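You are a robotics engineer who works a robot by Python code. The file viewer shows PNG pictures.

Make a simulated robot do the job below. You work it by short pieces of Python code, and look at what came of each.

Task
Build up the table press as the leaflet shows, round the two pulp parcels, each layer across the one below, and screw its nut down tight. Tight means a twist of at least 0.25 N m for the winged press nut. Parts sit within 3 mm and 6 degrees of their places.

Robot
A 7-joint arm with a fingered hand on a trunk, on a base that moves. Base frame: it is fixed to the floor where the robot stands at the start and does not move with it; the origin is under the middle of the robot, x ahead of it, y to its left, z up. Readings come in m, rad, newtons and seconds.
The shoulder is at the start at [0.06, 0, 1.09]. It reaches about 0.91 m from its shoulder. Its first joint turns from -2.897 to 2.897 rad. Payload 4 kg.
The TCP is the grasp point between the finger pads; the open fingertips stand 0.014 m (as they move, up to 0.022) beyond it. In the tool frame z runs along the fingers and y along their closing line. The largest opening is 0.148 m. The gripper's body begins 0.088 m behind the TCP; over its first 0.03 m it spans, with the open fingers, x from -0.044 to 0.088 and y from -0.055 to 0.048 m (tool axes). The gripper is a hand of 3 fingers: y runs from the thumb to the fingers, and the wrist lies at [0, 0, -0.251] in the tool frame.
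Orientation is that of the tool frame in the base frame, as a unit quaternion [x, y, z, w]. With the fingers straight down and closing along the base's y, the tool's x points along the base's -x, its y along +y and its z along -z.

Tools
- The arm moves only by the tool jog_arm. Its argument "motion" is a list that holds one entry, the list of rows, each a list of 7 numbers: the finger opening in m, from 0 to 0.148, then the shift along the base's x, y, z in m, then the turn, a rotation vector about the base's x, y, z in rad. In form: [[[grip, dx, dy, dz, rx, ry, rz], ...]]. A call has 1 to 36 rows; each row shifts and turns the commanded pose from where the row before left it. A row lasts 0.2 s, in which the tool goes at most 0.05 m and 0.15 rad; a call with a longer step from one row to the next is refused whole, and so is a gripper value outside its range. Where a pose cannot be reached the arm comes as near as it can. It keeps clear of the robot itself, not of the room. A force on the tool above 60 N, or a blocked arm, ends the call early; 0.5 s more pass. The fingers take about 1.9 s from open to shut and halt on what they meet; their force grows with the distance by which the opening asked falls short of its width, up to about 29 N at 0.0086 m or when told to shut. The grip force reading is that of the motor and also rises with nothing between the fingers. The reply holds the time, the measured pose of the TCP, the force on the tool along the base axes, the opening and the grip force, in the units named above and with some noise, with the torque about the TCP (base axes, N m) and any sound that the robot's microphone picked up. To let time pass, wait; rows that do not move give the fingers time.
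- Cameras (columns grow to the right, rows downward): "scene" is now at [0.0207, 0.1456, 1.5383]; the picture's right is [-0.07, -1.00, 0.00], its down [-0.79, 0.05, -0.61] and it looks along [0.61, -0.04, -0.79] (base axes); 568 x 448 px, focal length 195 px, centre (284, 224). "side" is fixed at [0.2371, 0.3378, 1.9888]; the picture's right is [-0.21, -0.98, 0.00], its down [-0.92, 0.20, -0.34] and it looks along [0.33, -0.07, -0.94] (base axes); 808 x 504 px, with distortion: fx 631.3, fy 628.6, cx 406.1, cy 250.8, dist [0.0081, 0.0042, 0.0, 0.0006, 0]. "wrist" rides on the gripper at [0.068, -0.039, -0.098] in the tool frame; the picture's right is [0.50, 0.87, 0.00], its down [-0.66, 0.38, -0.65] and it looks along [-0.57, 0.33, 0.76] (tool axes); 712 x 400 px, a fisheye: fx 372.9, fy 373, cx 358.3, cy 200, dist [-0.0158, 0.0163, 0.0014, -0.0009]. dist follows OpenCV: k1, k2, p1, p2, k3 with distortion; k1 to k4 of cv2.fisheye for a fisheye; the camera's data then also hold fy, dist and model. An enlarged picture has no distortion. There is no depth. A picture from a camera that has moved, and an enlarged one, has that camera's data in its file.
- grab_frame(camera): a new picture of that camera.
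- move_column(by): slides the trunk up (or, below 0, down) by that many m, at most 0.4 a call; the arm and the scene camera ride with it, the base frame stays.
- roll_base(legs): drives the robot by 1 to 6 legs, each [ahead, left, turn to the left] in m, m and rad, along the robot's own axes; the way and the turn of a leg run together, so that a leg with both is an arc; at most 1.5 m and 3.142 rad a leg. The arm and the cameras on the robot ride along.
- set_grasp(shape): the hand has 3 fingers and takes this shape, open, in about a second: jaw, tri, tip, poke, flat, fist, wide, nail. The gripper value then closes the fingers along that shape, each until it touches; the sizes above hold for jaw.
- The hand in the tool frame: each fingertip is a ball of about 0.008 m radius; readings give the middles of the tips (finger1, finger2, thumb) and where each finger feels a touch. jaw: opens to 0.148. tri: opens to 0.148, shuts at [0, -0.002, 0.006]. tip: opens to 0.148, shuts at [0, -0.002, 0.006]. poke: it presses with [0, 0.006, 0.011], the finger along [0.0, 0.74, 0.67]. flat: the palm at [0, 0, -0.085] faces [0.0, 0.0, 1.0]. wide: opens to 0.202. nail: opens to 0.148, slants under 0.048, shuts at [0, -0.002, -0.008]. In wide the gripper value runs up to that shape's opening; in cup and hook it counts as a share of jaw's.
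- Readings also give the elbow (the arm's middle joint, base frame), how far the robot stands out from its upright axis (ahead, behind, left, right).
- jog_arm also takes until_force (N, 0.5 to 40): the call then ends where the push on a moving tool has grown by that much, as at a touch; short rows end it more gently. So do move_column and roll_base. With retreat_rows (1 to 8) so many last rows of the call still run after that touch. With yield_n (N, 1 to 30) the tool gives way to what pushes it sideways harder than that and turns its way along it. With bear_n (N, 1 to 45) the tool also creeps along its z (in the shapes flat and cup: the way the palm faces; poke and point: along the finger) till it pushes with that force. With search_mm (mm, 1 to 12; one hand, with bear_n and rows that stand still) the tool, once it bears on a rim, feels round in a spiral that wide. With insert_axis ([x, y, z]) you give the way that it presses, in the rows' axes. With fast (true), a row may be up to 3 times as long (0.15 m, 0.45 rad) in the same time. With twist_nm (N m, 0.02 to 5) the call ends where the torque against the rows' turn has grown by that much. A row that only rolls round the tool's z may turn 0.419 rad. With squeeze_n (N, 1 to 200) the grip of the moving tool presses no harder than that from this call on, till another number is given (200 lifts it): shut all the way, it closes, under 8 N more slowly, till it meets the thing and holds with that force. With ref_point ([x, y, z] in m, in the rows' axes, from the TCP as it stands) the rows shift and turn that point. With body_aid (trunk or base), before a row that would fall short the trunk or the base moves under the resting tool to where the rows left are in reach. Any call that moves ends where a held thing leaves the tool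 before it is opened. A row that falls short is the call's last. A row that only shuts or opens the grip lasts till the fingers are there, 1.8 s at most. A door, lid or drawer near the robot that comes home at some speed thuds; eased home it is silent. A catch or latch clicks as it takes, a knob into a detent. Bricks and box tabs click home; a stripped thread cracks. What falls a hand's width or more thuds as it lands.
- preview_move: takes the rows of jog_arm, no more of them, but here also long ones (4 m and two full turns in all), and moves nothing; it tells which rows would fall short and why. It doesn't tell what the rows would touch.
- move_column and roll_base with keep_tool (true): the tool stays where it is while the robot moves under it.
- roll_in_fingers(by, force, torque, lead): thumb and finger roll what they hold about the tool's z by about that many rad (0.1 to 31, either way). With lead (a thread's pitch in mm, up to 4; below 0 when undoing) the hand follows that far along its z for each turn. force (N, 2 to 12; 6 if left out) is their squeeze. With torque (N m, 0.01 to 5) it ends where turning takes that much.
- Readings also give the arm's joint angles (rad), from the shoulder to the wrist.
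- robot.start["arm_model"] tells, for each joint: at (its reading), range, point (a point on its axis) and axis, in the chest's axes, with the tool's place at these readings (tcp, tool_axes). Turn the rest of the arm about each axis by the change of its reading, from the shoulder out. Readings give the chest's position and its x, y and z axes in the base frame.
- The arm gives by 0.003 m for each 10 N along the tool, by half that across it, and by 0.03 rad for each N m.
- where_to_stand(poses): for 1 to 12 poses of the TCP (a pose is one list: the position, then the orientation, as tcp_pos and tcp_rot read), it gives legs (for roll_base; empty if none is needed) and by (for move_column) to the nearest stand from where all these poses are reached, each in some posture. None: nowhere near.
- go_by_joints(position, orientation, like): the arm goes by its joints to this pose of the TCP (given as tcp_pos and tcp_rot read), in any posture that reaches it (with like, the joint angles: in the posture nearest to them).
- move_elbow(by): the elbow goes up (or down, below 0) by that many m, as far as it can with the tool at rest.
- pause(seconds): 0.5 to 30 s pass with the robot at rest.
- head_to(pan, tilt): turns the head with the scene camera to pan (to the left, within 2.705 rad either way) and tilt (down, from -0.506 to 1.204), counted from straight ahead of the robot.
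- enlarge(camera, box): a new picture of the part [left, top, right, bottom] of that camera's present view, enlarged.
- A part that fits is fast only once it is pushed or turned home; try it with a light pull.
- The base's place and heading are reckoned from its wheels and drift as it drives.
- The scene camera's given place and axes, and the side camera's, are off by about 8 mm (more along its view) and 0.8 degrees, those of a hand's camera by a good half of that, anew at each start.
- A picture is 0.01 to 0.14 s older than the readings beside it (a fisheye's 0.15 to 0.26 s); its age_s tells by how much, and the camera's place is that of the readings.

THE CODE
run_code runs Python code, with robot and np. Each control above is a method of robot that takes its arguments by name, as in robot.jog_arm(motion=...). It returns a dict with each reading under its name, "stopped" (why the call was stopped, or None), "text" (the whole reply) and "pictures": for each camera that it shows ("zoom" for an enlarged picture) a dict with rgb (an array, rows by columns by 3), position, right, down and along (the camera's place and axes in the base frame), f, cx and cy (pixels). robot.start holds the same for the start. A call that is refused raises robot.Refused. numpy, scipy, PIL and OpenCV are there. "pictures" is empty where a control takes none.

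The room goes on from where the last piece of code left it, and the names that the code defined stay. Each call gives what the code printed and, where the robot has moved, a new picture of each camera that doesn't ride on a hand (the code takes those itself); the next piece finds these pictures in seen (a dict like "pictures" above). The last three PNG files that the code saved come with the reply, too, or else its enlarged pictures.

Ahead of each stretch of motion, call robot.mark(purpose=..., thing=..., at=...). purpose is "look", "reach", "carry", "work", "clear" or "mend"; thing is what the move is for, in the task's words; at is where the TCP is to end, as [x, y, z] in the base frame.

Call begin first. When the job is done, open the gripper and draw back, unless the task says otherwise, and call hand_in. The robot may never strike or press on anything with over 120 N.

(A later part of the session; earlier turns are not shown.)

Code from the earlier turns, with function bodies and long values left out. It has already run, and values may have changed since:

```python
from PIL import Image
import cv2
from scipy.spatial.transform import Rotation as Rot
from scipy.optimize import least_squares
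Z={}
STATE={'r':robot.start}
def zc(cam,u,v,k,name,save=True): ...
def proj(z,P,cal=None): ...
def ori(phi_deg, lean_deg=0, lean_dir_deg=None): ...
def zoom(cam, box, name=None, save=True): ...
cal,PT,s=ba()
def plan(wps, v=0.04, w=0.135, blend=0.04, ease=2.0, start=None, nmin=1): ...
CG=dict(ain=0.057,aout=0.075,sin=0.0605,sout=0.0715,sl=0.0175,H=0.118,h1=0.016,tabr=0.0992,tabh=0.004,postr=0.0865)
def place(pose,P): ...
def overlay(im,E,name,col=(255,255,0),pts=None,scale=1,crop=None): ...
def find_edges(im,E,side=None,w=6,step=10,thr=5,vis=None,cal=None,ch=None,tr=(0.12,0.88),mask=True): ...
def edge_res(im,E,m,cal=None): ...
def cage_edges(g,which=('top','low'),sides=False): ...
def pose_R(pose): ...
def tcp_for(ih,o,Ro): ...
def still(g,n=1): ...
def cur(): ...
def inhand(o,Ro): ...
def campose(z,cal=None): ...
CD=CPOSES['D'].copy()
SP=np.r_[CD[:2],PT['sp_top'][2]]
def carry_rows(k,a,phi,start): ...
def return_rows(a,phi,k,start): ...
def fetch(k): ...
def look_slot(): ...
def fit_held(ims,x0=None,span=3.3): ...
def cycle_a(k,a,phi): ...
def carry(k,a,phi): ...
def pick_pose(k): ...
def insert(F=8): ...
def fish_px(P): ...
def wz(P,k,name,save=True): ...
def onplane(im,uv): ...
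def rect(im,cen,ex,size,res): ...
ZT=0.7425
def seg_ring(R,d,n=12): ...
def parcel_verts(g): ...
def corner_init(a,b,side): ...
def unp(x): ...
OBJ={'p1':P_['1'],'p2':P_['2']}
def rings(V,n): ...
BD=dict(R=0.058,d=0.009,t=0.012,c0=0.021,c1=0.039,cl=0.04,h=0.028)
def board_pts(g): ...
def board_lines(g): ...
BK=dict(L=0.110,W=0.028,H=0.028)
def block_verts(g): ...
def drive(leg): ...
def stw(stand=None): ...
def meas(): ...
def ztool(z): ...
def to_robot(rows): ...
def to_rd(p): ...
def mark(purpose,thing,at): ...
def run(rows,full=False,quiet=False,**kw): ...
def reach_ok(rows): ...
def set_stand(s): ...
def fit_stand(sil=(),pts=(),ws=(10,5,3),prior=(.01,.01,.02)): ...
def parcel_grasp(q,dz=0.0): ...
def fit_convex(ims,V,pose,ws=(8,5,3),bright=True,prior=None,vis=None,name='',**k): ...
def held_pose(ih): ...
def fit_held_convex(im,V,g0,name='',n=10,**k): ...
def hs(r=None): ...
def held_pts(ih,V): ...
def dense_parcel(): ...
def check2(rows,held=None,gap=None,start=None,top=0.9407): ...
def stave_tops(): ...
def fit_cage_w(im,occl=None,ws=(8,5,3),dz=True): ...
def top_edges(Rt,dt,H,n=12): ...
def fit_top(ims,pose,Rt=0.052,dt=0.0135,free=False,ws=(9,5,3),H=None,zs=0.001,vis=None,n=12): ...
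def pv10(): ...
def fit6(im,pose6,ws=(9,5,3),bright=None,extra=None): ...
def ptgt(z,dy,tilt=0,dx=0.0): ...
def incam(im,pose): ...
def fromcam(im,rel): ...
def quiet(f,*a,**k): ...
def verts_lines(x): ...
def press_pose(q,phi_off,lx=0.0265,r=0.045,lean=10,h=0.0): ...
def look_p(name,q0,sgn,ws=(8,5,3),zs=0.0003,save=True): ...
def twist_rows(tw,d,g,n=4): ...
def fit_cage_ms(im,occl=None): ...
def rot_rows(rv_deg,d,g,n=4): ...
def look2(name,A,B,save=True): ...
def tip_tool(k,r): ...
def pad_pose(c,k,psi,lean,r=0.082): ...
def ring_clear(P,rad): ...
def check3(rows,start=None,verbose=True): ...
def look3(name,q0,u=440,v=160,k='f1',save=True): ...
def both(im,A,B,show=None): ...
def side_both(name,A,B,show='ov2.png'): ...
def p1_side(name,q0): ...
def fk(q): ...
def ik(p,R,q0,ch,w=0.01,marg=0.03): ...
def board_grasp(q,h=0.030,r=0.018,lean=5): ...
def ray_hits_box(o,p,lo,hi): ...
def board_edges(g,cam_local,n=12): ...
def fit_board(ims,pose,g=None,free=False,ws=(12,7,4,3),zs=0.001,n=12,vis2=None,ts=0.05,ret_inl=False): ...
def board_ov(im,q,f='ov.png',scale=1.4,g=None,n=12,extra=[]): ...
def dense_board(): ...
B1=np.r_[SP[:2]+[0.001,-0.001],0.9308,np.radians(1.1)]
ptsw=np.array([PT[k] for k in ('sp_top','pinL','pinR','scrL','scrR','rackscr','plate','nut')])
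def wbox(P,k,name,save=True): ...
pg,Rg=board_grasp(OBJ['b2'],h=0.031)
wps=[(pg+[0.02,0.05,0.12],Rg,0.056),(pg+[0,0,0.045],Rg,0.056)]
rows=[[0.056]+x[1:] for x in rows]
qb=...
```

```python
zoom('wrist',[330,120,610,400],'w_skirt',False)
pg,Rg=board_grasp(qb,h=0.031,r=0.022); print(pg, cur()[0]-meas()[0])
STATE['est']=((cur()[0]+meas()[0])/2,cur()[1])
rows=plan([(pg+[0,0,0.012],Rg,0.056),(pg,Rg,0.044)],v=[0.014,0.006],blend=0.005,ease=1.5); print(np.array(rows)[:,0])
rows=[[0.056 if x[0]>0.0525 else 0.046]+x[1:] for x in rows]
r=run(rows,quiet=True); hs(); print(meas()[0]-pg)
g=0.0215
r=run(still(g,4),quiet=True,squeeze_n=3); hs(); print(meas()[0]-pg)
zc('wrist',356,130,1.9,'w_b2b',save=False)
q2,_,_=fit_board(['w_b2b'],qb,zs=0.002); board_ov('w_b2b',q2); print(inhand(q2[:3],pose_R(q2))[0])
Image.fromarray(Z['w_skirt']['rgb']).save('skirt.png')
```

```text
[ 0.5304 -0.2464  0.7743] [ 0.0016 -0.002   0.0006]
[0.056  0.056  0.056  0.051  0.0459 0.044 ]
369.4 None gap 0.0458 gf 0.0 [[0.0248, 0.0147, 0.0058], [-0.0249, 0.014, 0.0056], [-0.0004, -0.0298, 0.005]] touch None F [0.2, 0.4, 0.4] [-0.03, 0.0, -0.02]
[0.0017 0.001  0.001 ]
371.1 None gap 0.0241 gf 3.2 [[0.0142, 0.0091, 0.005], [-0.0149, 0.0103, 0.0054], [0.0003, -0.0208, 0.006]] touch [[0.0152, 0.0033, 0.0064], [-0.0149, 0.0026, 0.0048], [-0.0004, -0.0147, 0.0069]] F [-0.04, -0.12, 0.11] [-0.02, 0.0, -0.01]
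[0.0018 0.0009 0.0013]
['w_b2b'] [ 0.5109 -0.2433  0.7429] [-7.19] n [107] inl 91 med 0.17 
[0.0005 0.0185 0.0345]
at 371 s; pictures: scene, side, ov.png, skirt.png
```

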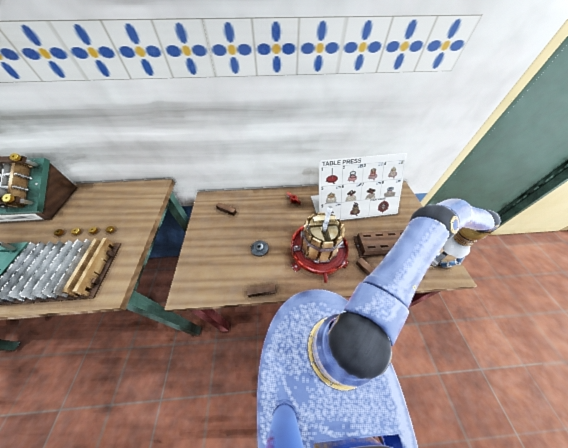

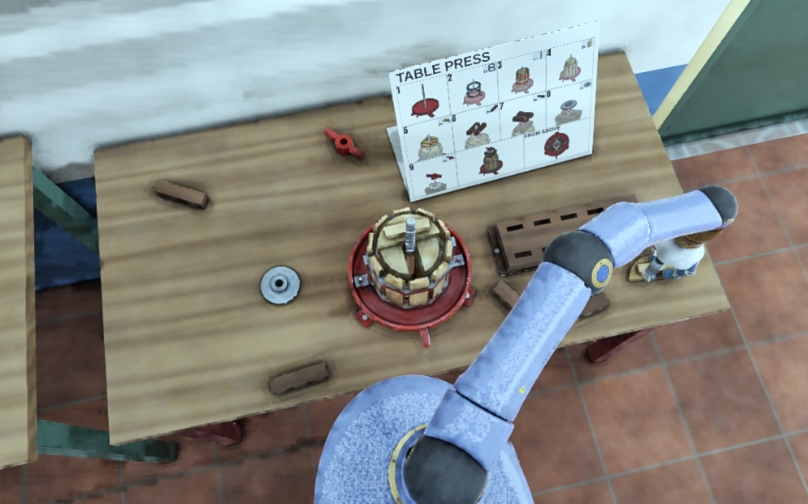

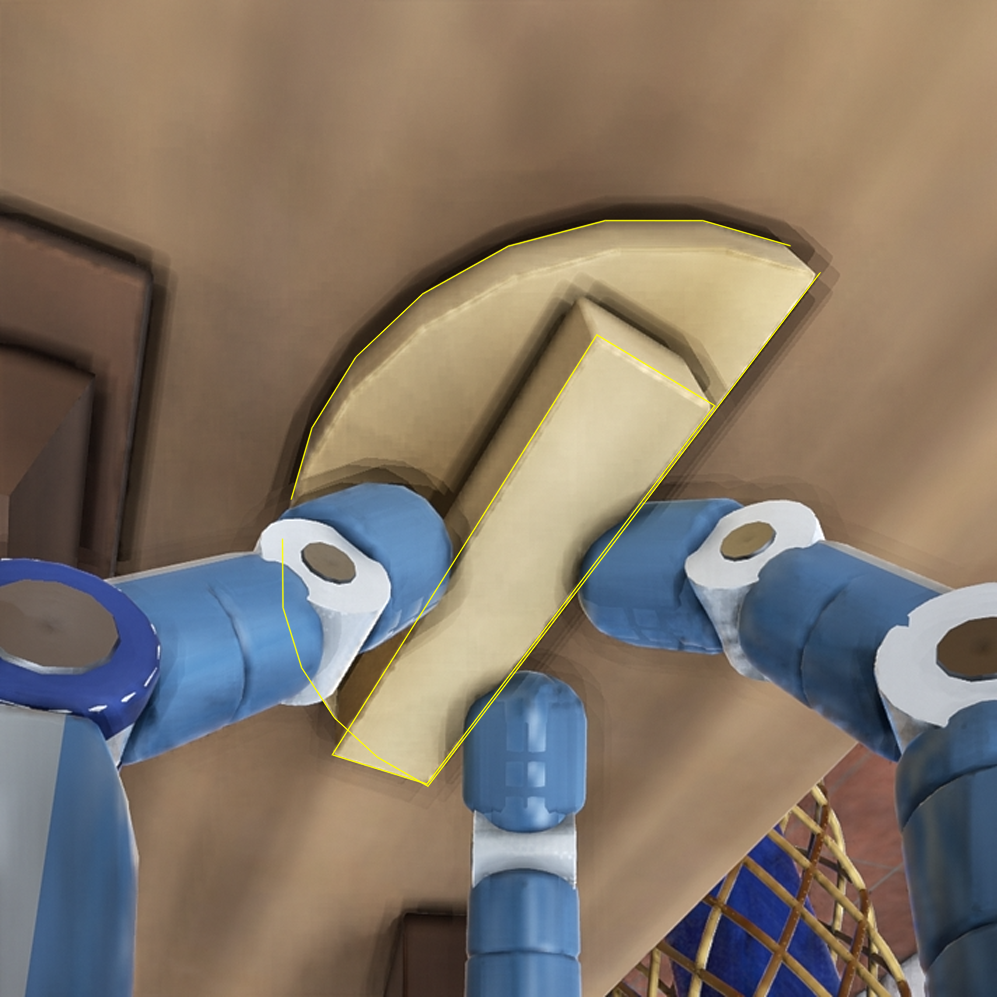

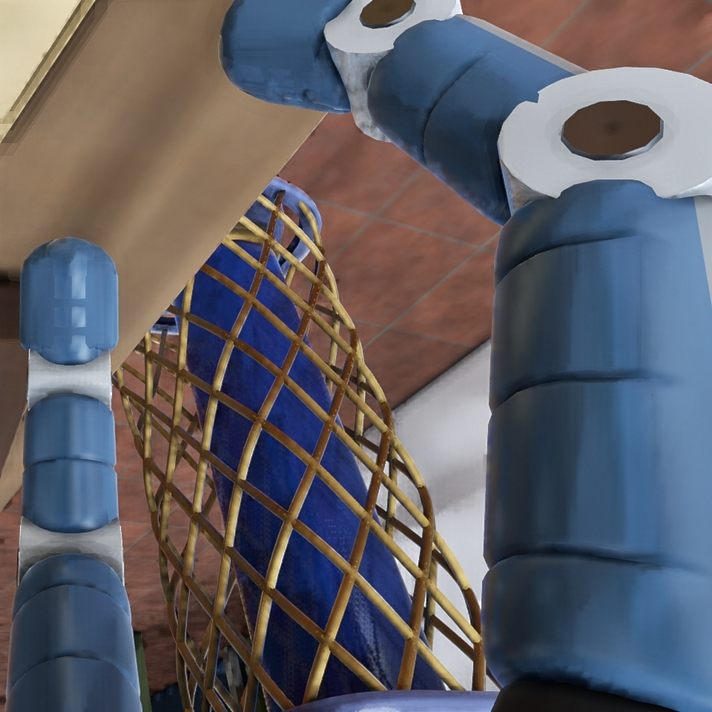

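```python
relb=incam('w_b2b',q2); ihb=inhand(q2[:3],pose_R(q2))
SPw=SP[:2]+[0.0005,0.0]
pt,Rt=tcp_for(ihb,np.r_[SPw+[-0.007,0],0.951],Rot.from_euler('z',181.2,degrees=True)); print(pt)
p,R=cur(); Zr=lambda a:Rot.from_euler('z',a,degrees=True)
tot=181.2-np.degrees(q2[3])
wps=[(p+[0,0,0.035],R,g),(p+[0.005,0.10,0.15],Zr(tot*0.4)*R,g),(pt+[-0.05,-0.12,0.014],Zr(tot*0.88)*R,g),(pt+[-0.04,0,0.006],Rt,g),(pt,Rt,g)]
rows=plan(wps,v=[0.014,0.038,0.04,0.028,0.012],w=0.143,blend=[0.02,0.07,0.04,0.018],ease=1.5)
o=check2(rows,held_pts(ihb,dense_board()),gap=0.024); print(o.round(3)[-9:], np.linalg.norm(np.array(rows)[:,4:],axis=1).max())
if reach_ok(rows) and o[:,2:].min()>0.004:
    mark('carry','half board 2',pt+[0.007,0,-0.020])
    r=run(rows+still(g,1),quiet=True); hs(); print(meas()[0]-pt,r['joint angles'])
    zc('wrist',356,130,1.7,'w_b2g',save=False)
    q3,_,_=fit_board(['w_b2g'],fromcam('w_b2g',relb),zs=0.002,ws=(7,4,3),ts=0.02); cg=fit_cage_ms('w_b2g')
    board_ov('w_b2g',q3,extra=list(place(cg,cage_edges(CG)))[:20]); print('rel',q3[:3]-(cg-CD)[:3]-np.r_[SP[:2],0])
```

```text
[0.5995 0.249  0.9837]
32 rows; least hand-spindle, hand-stack, held-spindle, held-stack [0.0083 0.0276 0.0075 0.0103] at [31 31 31 31]
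[[0.074 0.053 0.072 0.02 ]
 [0.049 0.043 0.052 0.022]
 [0.031 0.04  0.043 0.02 ]
 [0.027 0.037 0.044 0.018]
 [0.031 0.034 0.045 0.016]
 [0.028 0.032 0.034 0.014]
 [0.02  0.03  0.022 0.012]
 [0.011 0.028 0.011 0.011]
 [0.008 0.028 0.007 0.01 ]] 0.14056602160657342
378.0 None gap 0.0232 gf 2.4 [[0.0157, 0.0085, 0.0061], [-0.0149, 0.0103, 0.0054], [0.0003, -0.0208, 0.006]] touch [[0.0145, 0.0031, 0.006], [-0.0166, 0.0031, 0.0068], [-0.0009, -0.0154, 0.0074]] F [-1.1, -0.1, -0.9] [-0.02, -0.03, 0.01]
[0.0003 0.0003 0.001 ] [-0.017, 0.108, -0.141, 2.194, 0.049, 0.754, -0.175]
['w_b2g'] [0.6212 0.2527 0.952 ] [-177.91   -0.17   -0.95] n [97] inl 89 med 0.16 
w_b2g frame seen - model [-0.0001  0.0007 -0.0005 -0.0009] inl 58
rel [-0.0061  0.0022  0.9525]
at 378 s; pictures: scene, side, ov.png
```

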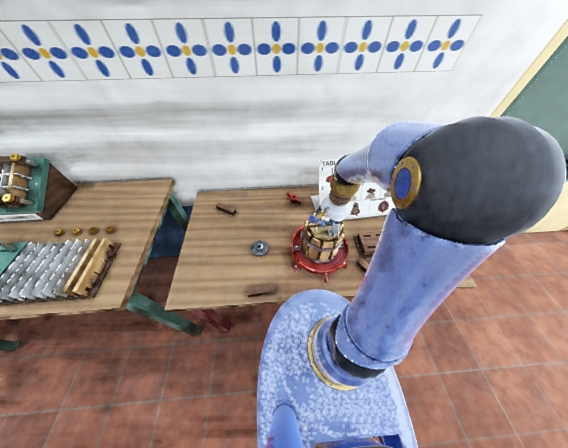

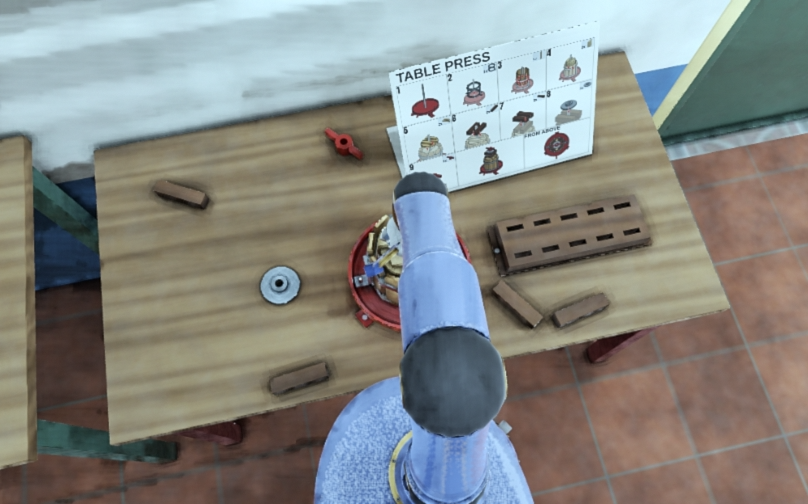

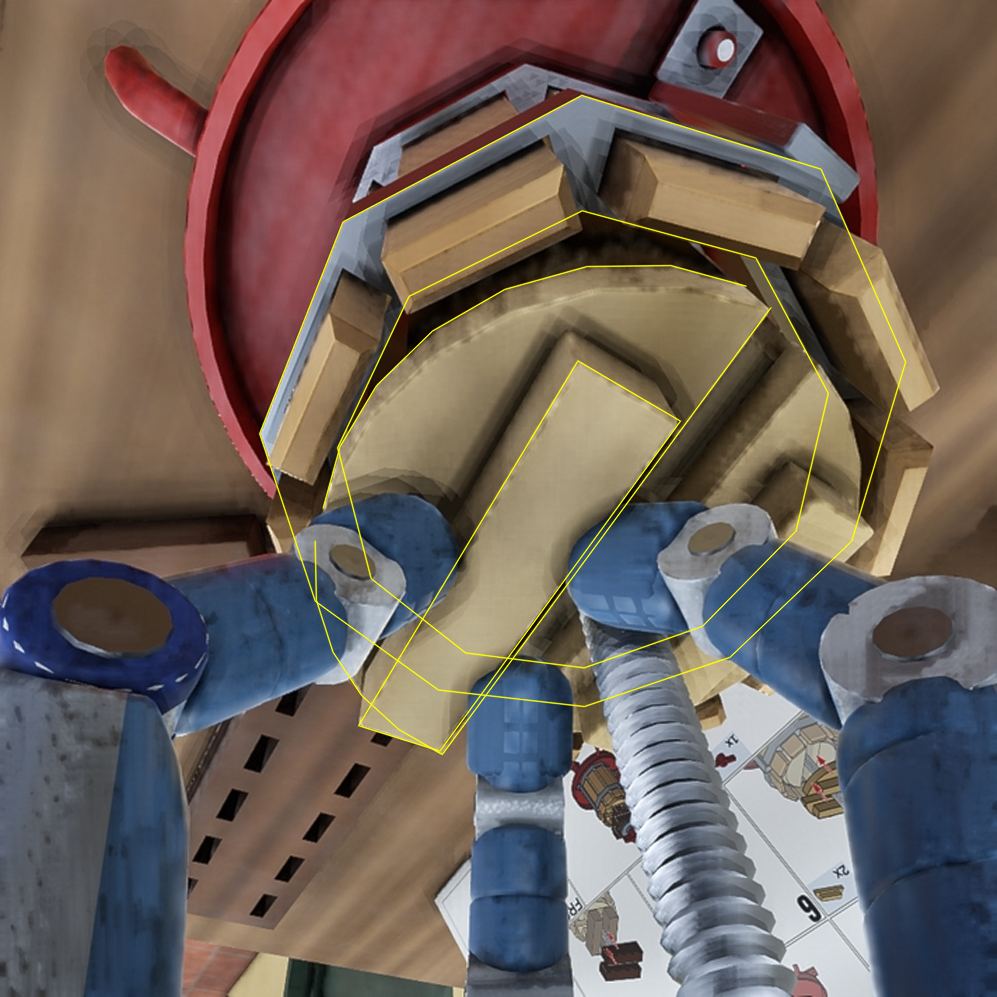

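```python
relb=incam('w_b2g',q3); p,R=cur(); R2=Zr(-0.7)*R
rows=plan([(p+[0.0048,-0.0028,-0.007],R2,g),(p+[0.0056,-0.0028,-0.0215],R2,g)],v=[0.004,0.0025],blend=0.002,ease=1.2); print(len(rows))
r=run(rows+still(g,1),quiet=True,until_force=2.5); hs(); print(meas()[0])
zc('wrist',356,130,1.7,'w_b2h',save=False)
q4,_,_=fit_board(['w_b2h'],fromcam('w_b2h',relb),zs=0.002,ws=(6,4,3),ts=0.02); cg=fit_cage_ms('w_b2h')
board_ov('w_b2h',q4,extra=list(place(cg,cage_edges(CG)))[:20]); print('rel',q4[:3]-(cg-CD)[:3]-np.r_[SP[:2],0])
```

```text
10
t 380.8 stop stopped in row 11: the force on the tool changed by as much as was asked; the commanded pose now lies on the row's line, as far along as the tool got | tcp [0.6023 0.2429 0.963 ] phi 0.47 zaxis [ 0.089   0.0074 -0.996 ] | F [0.0, -0.4, 1.9] M [-0.03, 0.03, 0.0] gap 0.0237 gf 3.1
380.8 stopped in row 11: the force on the tool changed by as much as was asked; the commanded pose now lies on the row's line, as far along as the tool got gap 0.0237 gf 3.1 [[0.0157, 0.0085, 0.0061], [-0.0161, 0.0096, 0.0054], [0.0003, -0.0208, 0.006]] touch [[0.0151, 0.0025, 0.0059], [-0.0152, 0.0036, 0.0057], [-0.0004, -0.015, 0.0076]] F [0.0, -0.4, 1.9] [-0.03, 0.03, 0.0]
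[0.6049 0.2463 0.963 ]
['w_b2h'] [0.627  0.2496 0.9307] [-178.28   -0.14    0.8 ] n [93] inl 78 med 0.15 
w_b2h frame seen - model [0.0004 0.001  0.0001 0.0004] inl 75
rel [-0.0008 -0.0013  0.9306]
at 381 s; pictures: scene, side, ov.png
```

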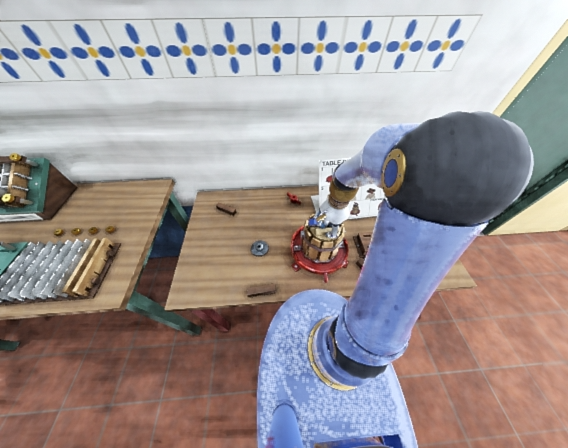

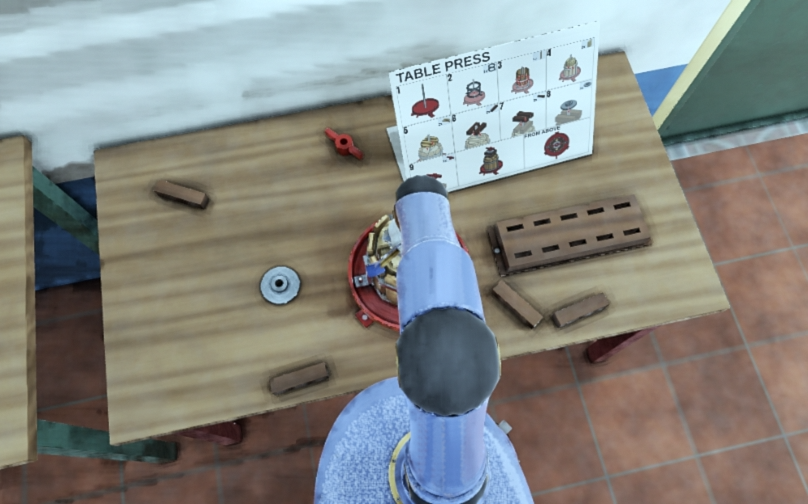

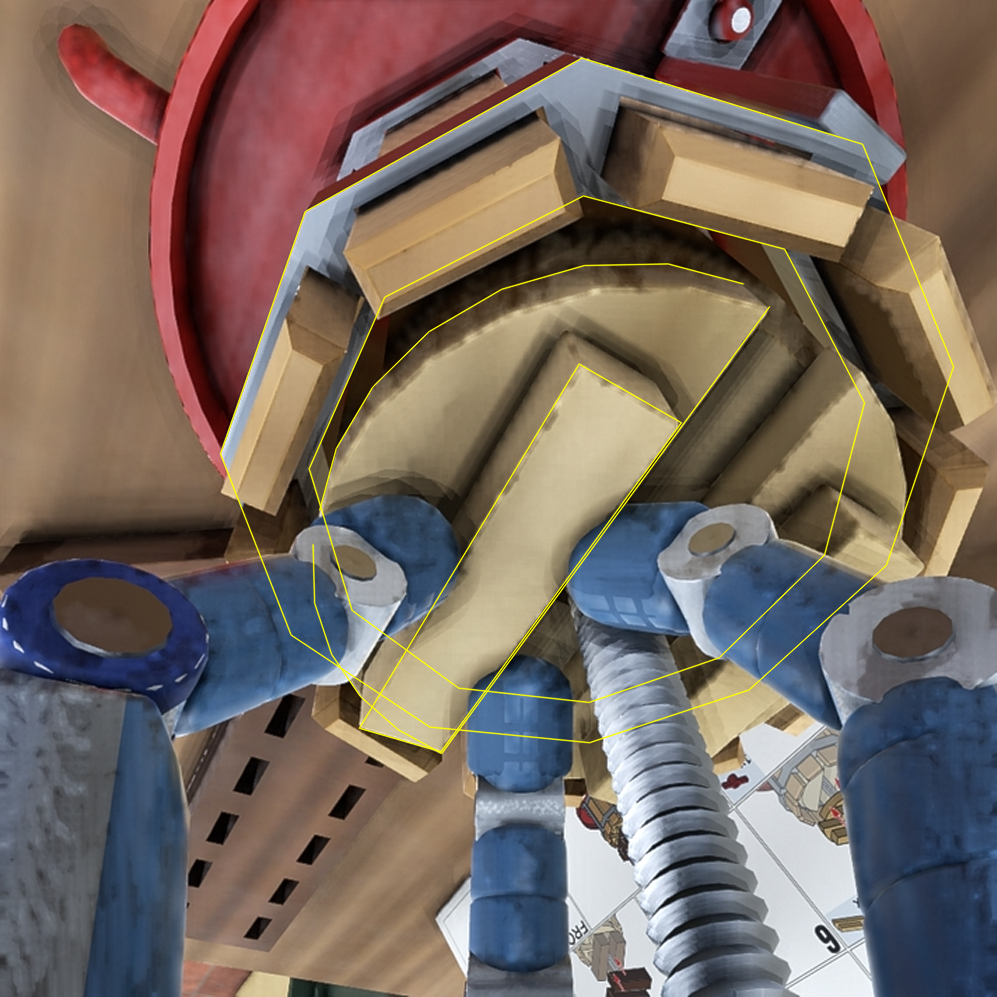

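```python
B2=np.r_[SP[:2]+[-0.0008,-0.0013],0.9306,np.radians(181.7)]
zc('side',552,306,6,'s_CD',save=False); zc('side',300,378,8,'s_B',save=False); zc('side',181,195,8,'s_A',save=False)
def blk_edges(g,cl):
    V=block_verts(g); E=[];S=[]
    faces={'top':(np.array([0,0,1.]),V[0]),'bot':(np.array([0,0,-1.]),V[4])}
    for i in range(4):
        a,b=V[i],V[(i+1)%4]; t=b-a; n=np.array([t[1],-t[0],0]); n/=np.linalg.norm(n); faces[i]=(n,a)
    visf={k:(n@(cl-p))>0 for k,(n,p) in faces.items()}; I=[]
    for i in range(4):
        j=(i+1)%4; I.append((i,j,'sil' if not visf[i] else 'in'))
        if visf[i]: I.append((i+4,j+4,'bot'))
        if visf[i]!=visf[(i-1)%4]: I.append((i,i+4,'sil'))
    return I
def fit_block(ims,pose,g=None,free=False,ws=(10,6,4,3),zs=0.001,ts=0.03,use=('sil','in','bot'),vis=None,thr=1.0,offs=None):
    g=dict(g or BK); k=len(pose); keys=['L','W','H']; x0=np.r_[pose,[g[a] for a in keys]]; x=x0.copy()
    pr=np.r_[[.01,.01,zs,.1,ts,ts][:k],[0.004 if free else 1e-6]*3]; G=lambda x:dict(zip(keys,x[k:])); offs=offs or {}
    for w in ws:
        M={};II={}
        for im in ims:
            o=offs.get(im,0); cl=pose_R(x[:k]).inv().apply(campose(Z[im])[1]-x[:3]); I=np.array([e[:2] for e in blk_edges(G(x),cl) if e[2] in use]); II[im]=I
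            M[im]=find_edges(im,place(x[:k],block_verts(G(x)))[I]+o,None,w=w,step=6,thr=thr,vis=vis)
        s=least_squares(lambda x:np.concatenate([edge_res(im,place(x[:k],block_verts(G(x)))[II[im]]+offs.get(im,0),m)/1.5 for im,m in M.items()]+[(x-x0)/pr]),x,loss='cauchy',f_scale=max(.6,w/6),x_scale=.001); x=s.x
    inl=int((np.abs(s.fun[:-len(x)])<0.6).sum())
    print(ims,x[:3],np.degrees(x[3:k]).round(2),'n',[len(m) for m in M.values()],'inl',inl,'med',np.median(np.abs(s.fun)).round(2),{a:round(float(v),4) for a,v in G(x).items()} if free else '')
    return x[:k],G(x),inl
def blk_lines(im,q,g=None):
    g=g or BK; I=np.array([e[:2] for e in blk_edges(g,pose_R(q).inv().apply(campose(Z[im])[1]-q[:3]))]); return list(place(q,block_verts(g))[I])
res={}
for nm,im in (('C','s_CD'),('D','s_CD'),('B','s_B'),('A','s_A')):
    best=max((quiet(fit_block,[im],OBJ[nm],dict(L=.11,W=.028,H=h),free=True,zs=1e-5,ws=(6,4,3)) for h in (0.02,0.024,0.028)),key=lambda a:a[2]); res[nm]=best; print(nm,best)
overlay('s_CD',blk_lines('s_CD',*res['C'][:2])+blk_lines('s_CD',*res['D'][:2]),'ov.png',scale=1.4)
overlay('s_B',blk_lines('s_B',*res['B'][:2]),'ov2.png'); overlay('s_A',blk_lines('s_A',*res['A'][:2]),'ov3.png')
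```

```text
C (array([0.5244, 0.0522, 0.7425, 0.5796]), {'L': np.float64(0.11016546540426188), 'W': np.float64(0.026711703548182877), 'H': np.float64(0.025885867460846153)}, 100)
D (array([ 0.4862, -0.0694,  0.7425,  1.754 ]), {'L': np.float64(0.11016177591735059), 'W': np.float64(0.02803541545268493), 'H': np.float64(0.02352511829088464)}, 105)
B (array([0.4702, 0.5038, 0.7425, 1.6674]), {'L': np.float64(0.10962783385344313), 'W': np.float64(0.027345214951663845), 'H': np.float64(0.027767287333056948)}, 125)
A (array([0.9128, 0.6888, 0.7425, 1.0457]), {'L': np.float64(0.1058699533145399), 'W': np.float64(0.028484142021439125), 'H': np.float64(0.028798744213893702)}, 111)
at 381 s; pictures: ov.png, ov2.png, ov3.png
```

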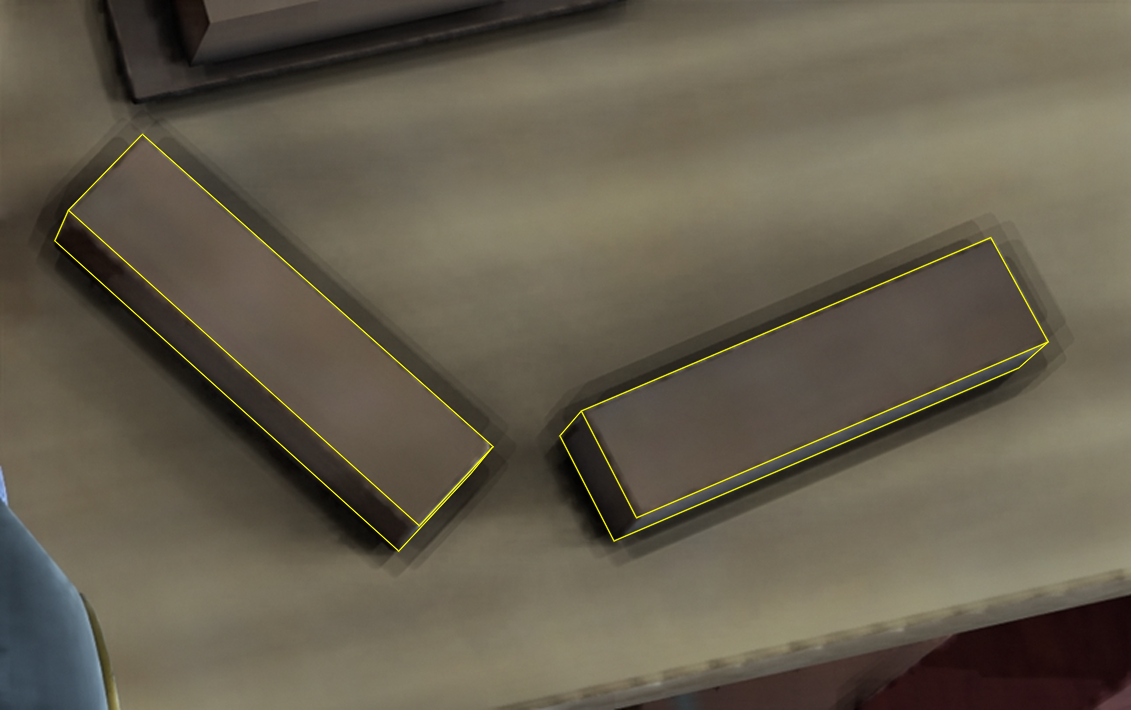

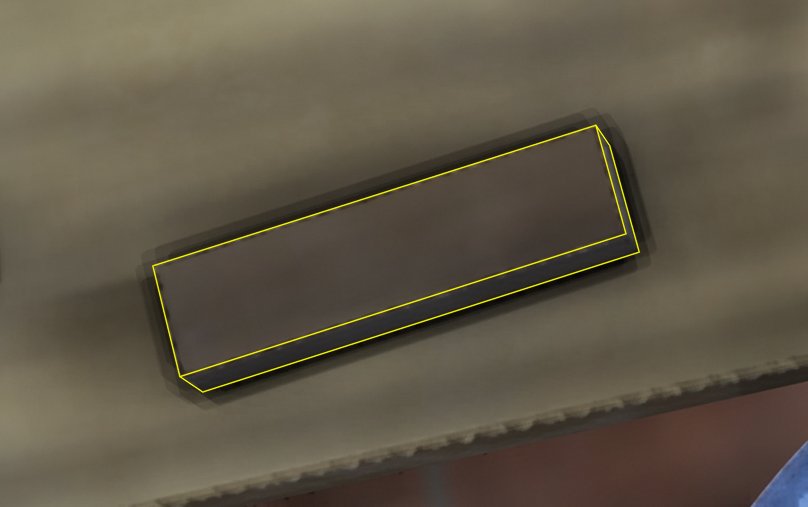

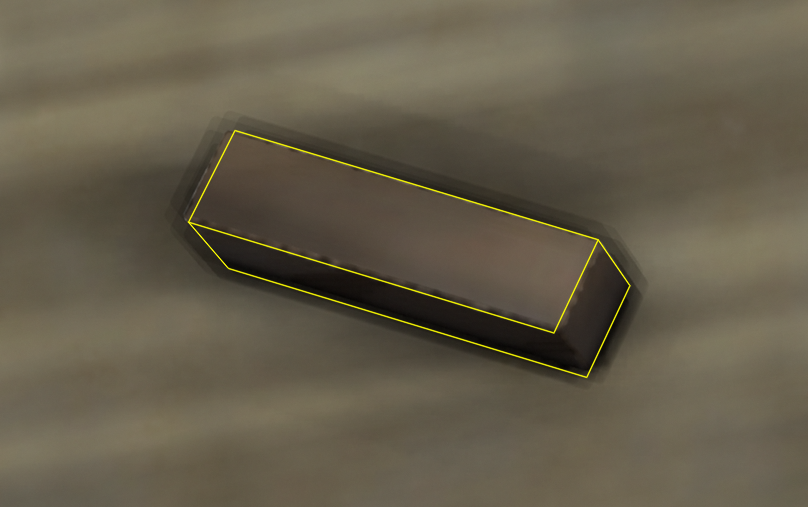

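```python
BK['H']=0.024
def block_grasp(q,phi,depth=0.0045,r=0.028,lean=0):
    R=ori(phi,lean,phi+180); c=place(q,[0,0,BK['H']-depth]); return c-R.apply([0,-r/4,0.0057]),R
OBJ['D']=res['D'][0]; OBJ['C']=res['C'][0]
pg,Rg=block_grasp(OBJ['D'],np.degrees(OBJ['D'][3])-90); print(pg)
p,R=cur(); mark('clear','half board 2',p+[-0.06,-0.02,0.035])
r=run(still(0.042,1),quiet=True); hs()
STATE['grip']=0.042
wps=[(p+[0,0,0.03],R,0.042),(p+[-0.05,-0.004,0.036],R,0.042),(np.r_[0.525,0.11,0.985],Rg,0.07),(pg+[0.005,0.03,0.10],Rg,0.07),(pg+[0,0,0.042],Rg,0.07)]
rows=plan(wps,v=[0.012,0.022,0.038,0.042,0.028],w=0.12,blend=[0.008,0.025,0.05,0.04],ease=1.5)
rows=[[0.042 if x[0]<0.046 else 0.07]+x[1:] for x in rows]
o=check2(rows,top=0.959); print(o[:9,:2].round(3))
if reach_ok(rows):
    mark('reach','block (first of the lower pair)',pg)
    r=run(rows+still(0.07,1),quiet=True); hs(); print(meas()[0]-pg)
    zc('wrist',356,130,1.9,'w_D',save=False)
    best=max((quiet(fit_block,['w_D'],OBJ['D']+[dx,dy,0,0],dict(L=.11,W=.028,H=h),free=True,zs=0.001) for h in (0.02,0.024,0.028) for dx,dy in ((0,0),(.002,0),(0,.002),(0,-.002))),key=lambda a:a[2]); print(best)
    overlay('w_D',blk_lines('w_D',*best[:2]),'ov.png',scale=1.4)
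    zc('side',411,250,7,'s_bb',save=False); cgs=fit_cage_w('s_bb'); ds=np.array([0.0003,0.0014,0,0])
    qa,_,_=fit_board(['s_bb'],B1+ds,zs=0.0003,ws=(6,4,3)); qb_,_,_=fit_board(['s_bb'],B2+ds,zs=0.0003,ws=(6,4,3)); print(qa[:2]-ds[:2]-SP[:2],qb_[:2]-ds[:2]-SP[:2])
    E1,_=board_edges(BD,pose_R(qa).inv().apply(campose(Z['s_bb'])[1]-qa[:3])); board_ov('s_bb',qb_,'ov2.png',extra=list(place(qa,E1)))
```

```text
[ 0.4931 -0.0681  0.7677]
381.9 None gap 0.0426 gf 0.1 [[0.0242, 0.0146, 0.0066], [-0.0243, 0.0141, 0.0059], [0.0011, -0.0299, 0.0057]] touch None F [0.26, -0.12, 0.62] [-0.04, 0.02, 0.02]
17 rows; least hand-spindle, hand-stack, held-spindle, held-stack [ 0.0001 -0.011   9.      9.    ] at [0 0 0 0]
[[ 0.    -0.011]
 [ 0.006 -0.005]
 [ 0.007  0.006]
 [ 0.009  0.016]
 [ 0.02   0.021]
 [ 0.033  0.025]
 [ 0.039  0.021]
 [ 0.051  0.019]
 [ 0.075  0.023]]
385.9 None gap 0.0702 gf 0.0 [[0.0364, 0.0217, 0.0057], [-0.0368, 0.0219, 0.0058], [-0.0005, -0.0431, 0.0061]] touch None F [-0.6, 0.2, -0.2] [0.03, 0.02, 0.02]
[ 0.0007 -0.0003  0.042 ]
(array([ 0.485 , -0.0695,  0.7426,  1.7525]), {'L': np.float64(0.11194306187913149), 'W': np.float64(0.02853702786713451), 'H': np.float64(0.024451955462925938)}, 129)
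s_bb frame seen - model [ 0.0006  0.0013 -0.0003  0.0001] n 97 med 0.26
['s_bb'] [0.6288 0.2502 0.9308] [1.17] n [146] inl 133 med 0.14 
['s_bb'] [0.6271 0.2499 0.9306] [181.46] n [170] inl 158 med 0.09 
[ 0.0011 -0.001 ] [-0.0006 -0.0014]
at 386 s; pictures: scene, side, ov.png, ov2.png
```

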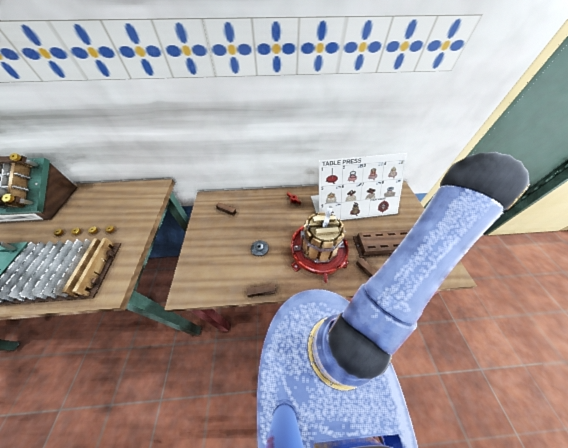

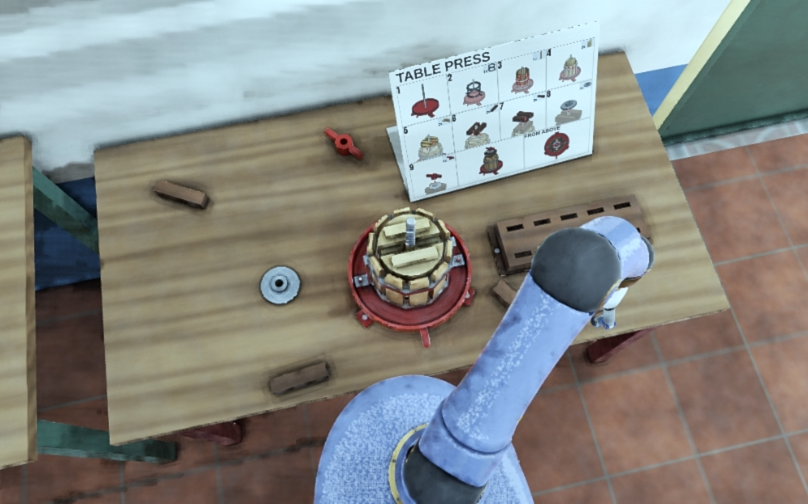

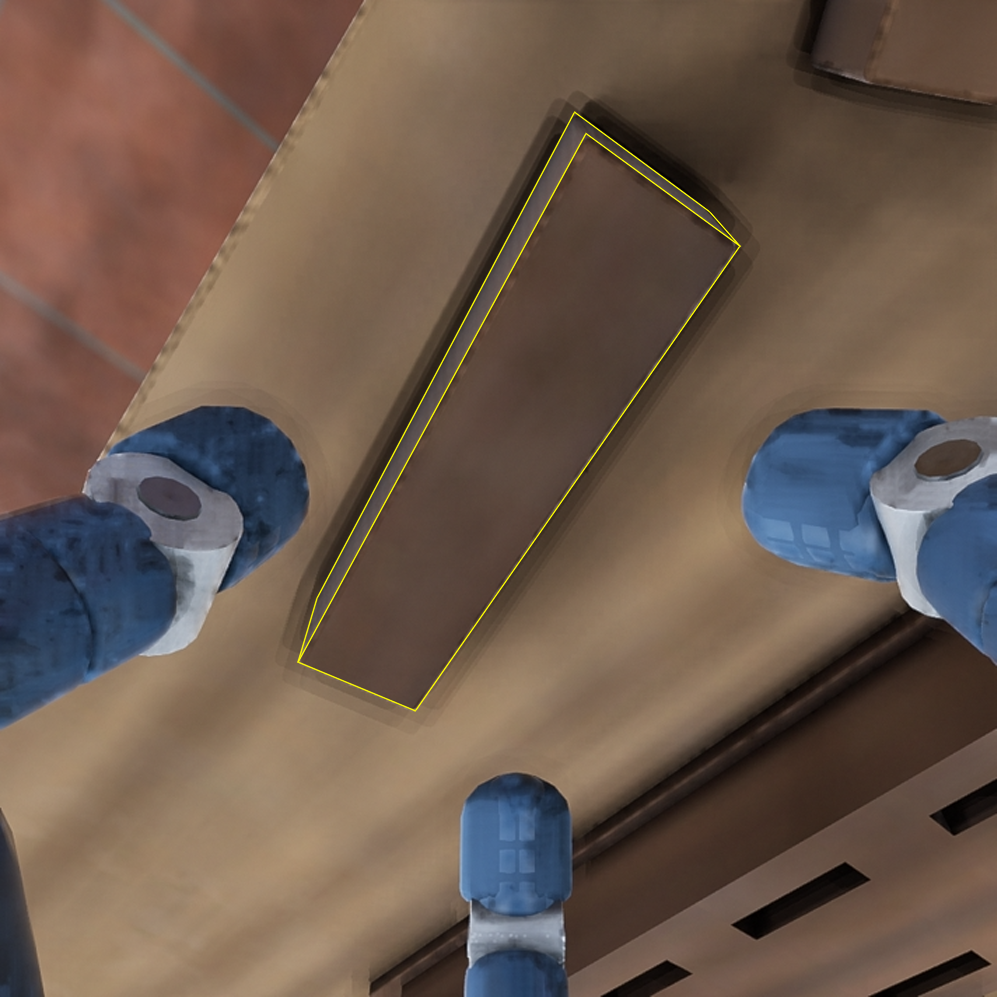

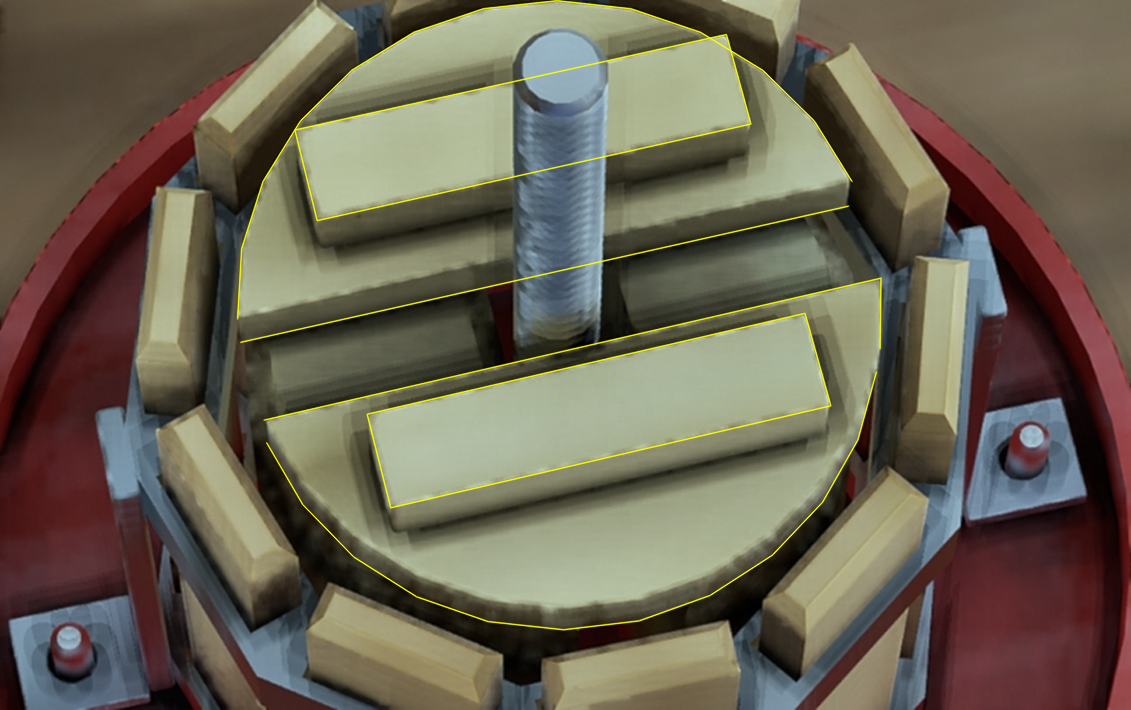

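```python
BK.update(L=0.11,W=0.028,H=0.026)
qD,_,_=fit_block(['w_D'],np.r_[0.485,-0.0695,0.7425,1.7525],zs=0.005,use=('sil','in'),ws=(8,5,3)); print('top z',qD[2]+BK['H']-ZT)
overlay('w_D',blk_lines('w_D',qD),'ov2.png',scale=1.4)
pg,Rg=block_grasp(qD,np.degrees(qD[3])-90,depth=0.005); print(pg)
rows=plan([(pg+[0,0,0.012],Rg,0.07),(pg,Rg,0.058)],v=[0.014,0.006],blend=0.005,ease=1.5)
rows=[[0.07 if x[0]>0.0665 else 0.060]+x[1:] for x in rows]
r=run(rows,quiet=True); hs(); print(meas()[0]-pg)
g=0.033
r=run(still(g,4),quiet=True,squeeze_n=3.5); hs(); print(meas()[0]-pg)
zc('wrist',356,130,1.7,'w_Db',save=False)
q2,_,_=fit_block(['w_Db'],qD,zs=0.003,use=('sil','in')); overlay('w_Db',blk_lines('w_Db',q2),'ov.png',scale=1.4); print(inhand(q2[:3],pose_R(q2))[0])
```

```text
['w_D'] [ 0.4843 -0.0686  0.7435] [100.38] n [96] inl 87 med 0.11 
top z 0.026954439817119424
[ 0.4911 -0.0673  0.7702]
387.5 None gap 0.0607 gf 0.1 [[0.0337, 0.0187, 0.006], [-0.0332, 0.0191, 0.0055], [-0.0005, -0.0373, 0.0059]] touch None F [0.1, 0.6, 0.0] [0.0, 0.0, -0.04]
[ 0.0006 -0.0003 -0.0008]
388.9 None gap 0.0402 gf 3.7 [[0.0207, 0.0128, 0.0052], [-0.022, 0.0136, 0.0054], [-0.0002, -0.0276, 0.0062]] touch [[0.0207, 0.0069, 0.0053], [-0.0219, 0.0067, 0.0044], [-0.0003, -0.0211, 0.0055]] F [0.35, 0.01, 0.15] [0.0, 0.02, 0.0]
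[ 0.0006 -0.0002 -0.0005]
['w_Db'] [ 0.4826 -0.0687  0.7445] [100.66] n [78] inl 57 med 0.22 
[ 0.0005 -0.0093  0.0251]
at 389 s; pictures: scene, side, ov2.png, ov.png
```

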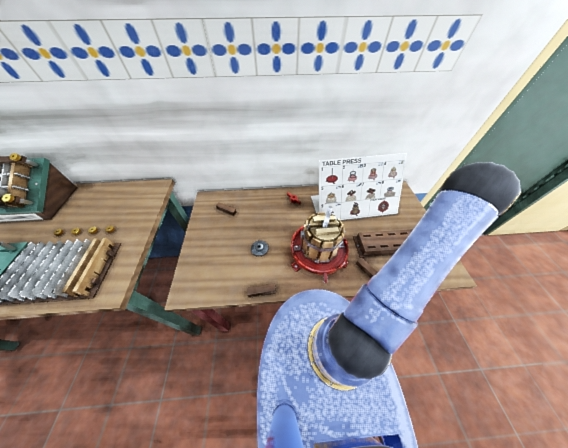

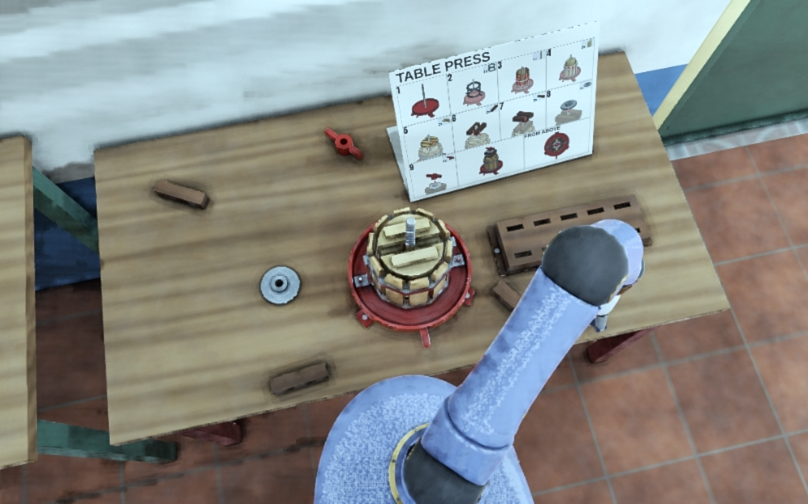

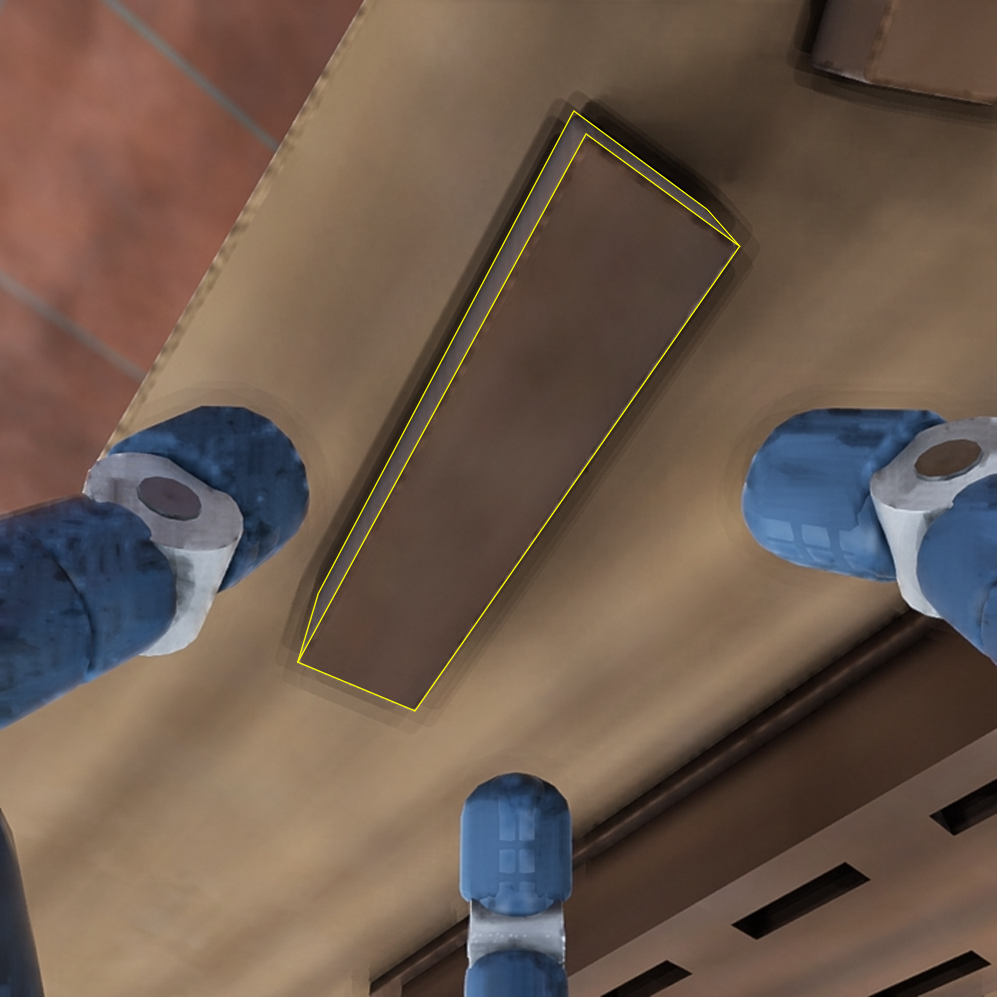

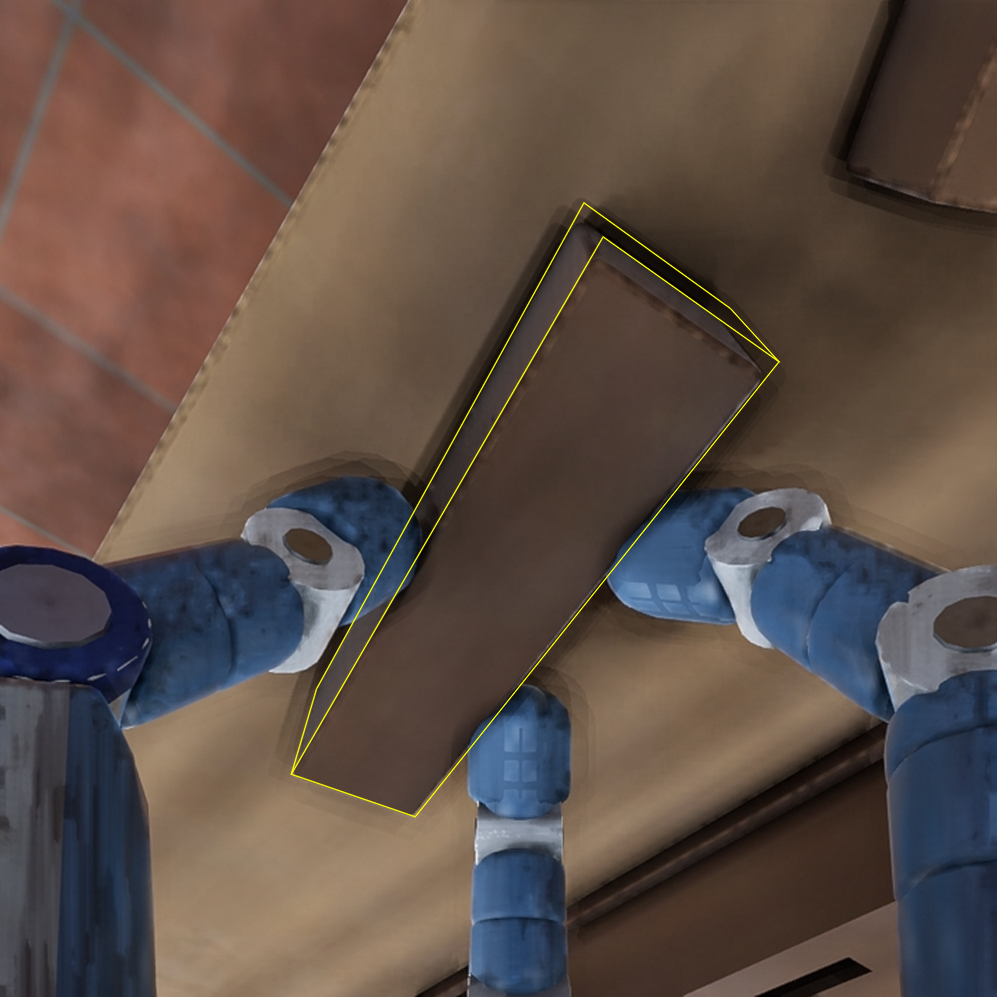

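```python
I=Z['w_Db']['rgb'][120:320,380:600].astype(float); I=np.clip((I/255)**0.6*330,0,255).astype(np.uint8)
Image.fromarray(cv2.resize(I,None,fx=4.5,fy=4.5,interpolation=cv2.INTER_CUBIC)).save('raw.png')
V=block_verts(BK); print(proj('w_Db',place(q2,V))*1.4)
```

```text
[[603.1105 236.8783]
 [291.3045 774.2516]
 [415.2398 816.783 ]
 [778.9882 361.7222]
 [583.908  202.8433]
 [316.5505 688.8607]
 [425.1341 731.1204]
 [730.4906 308.5761]]
at 389 s; pictures: raw.png
```

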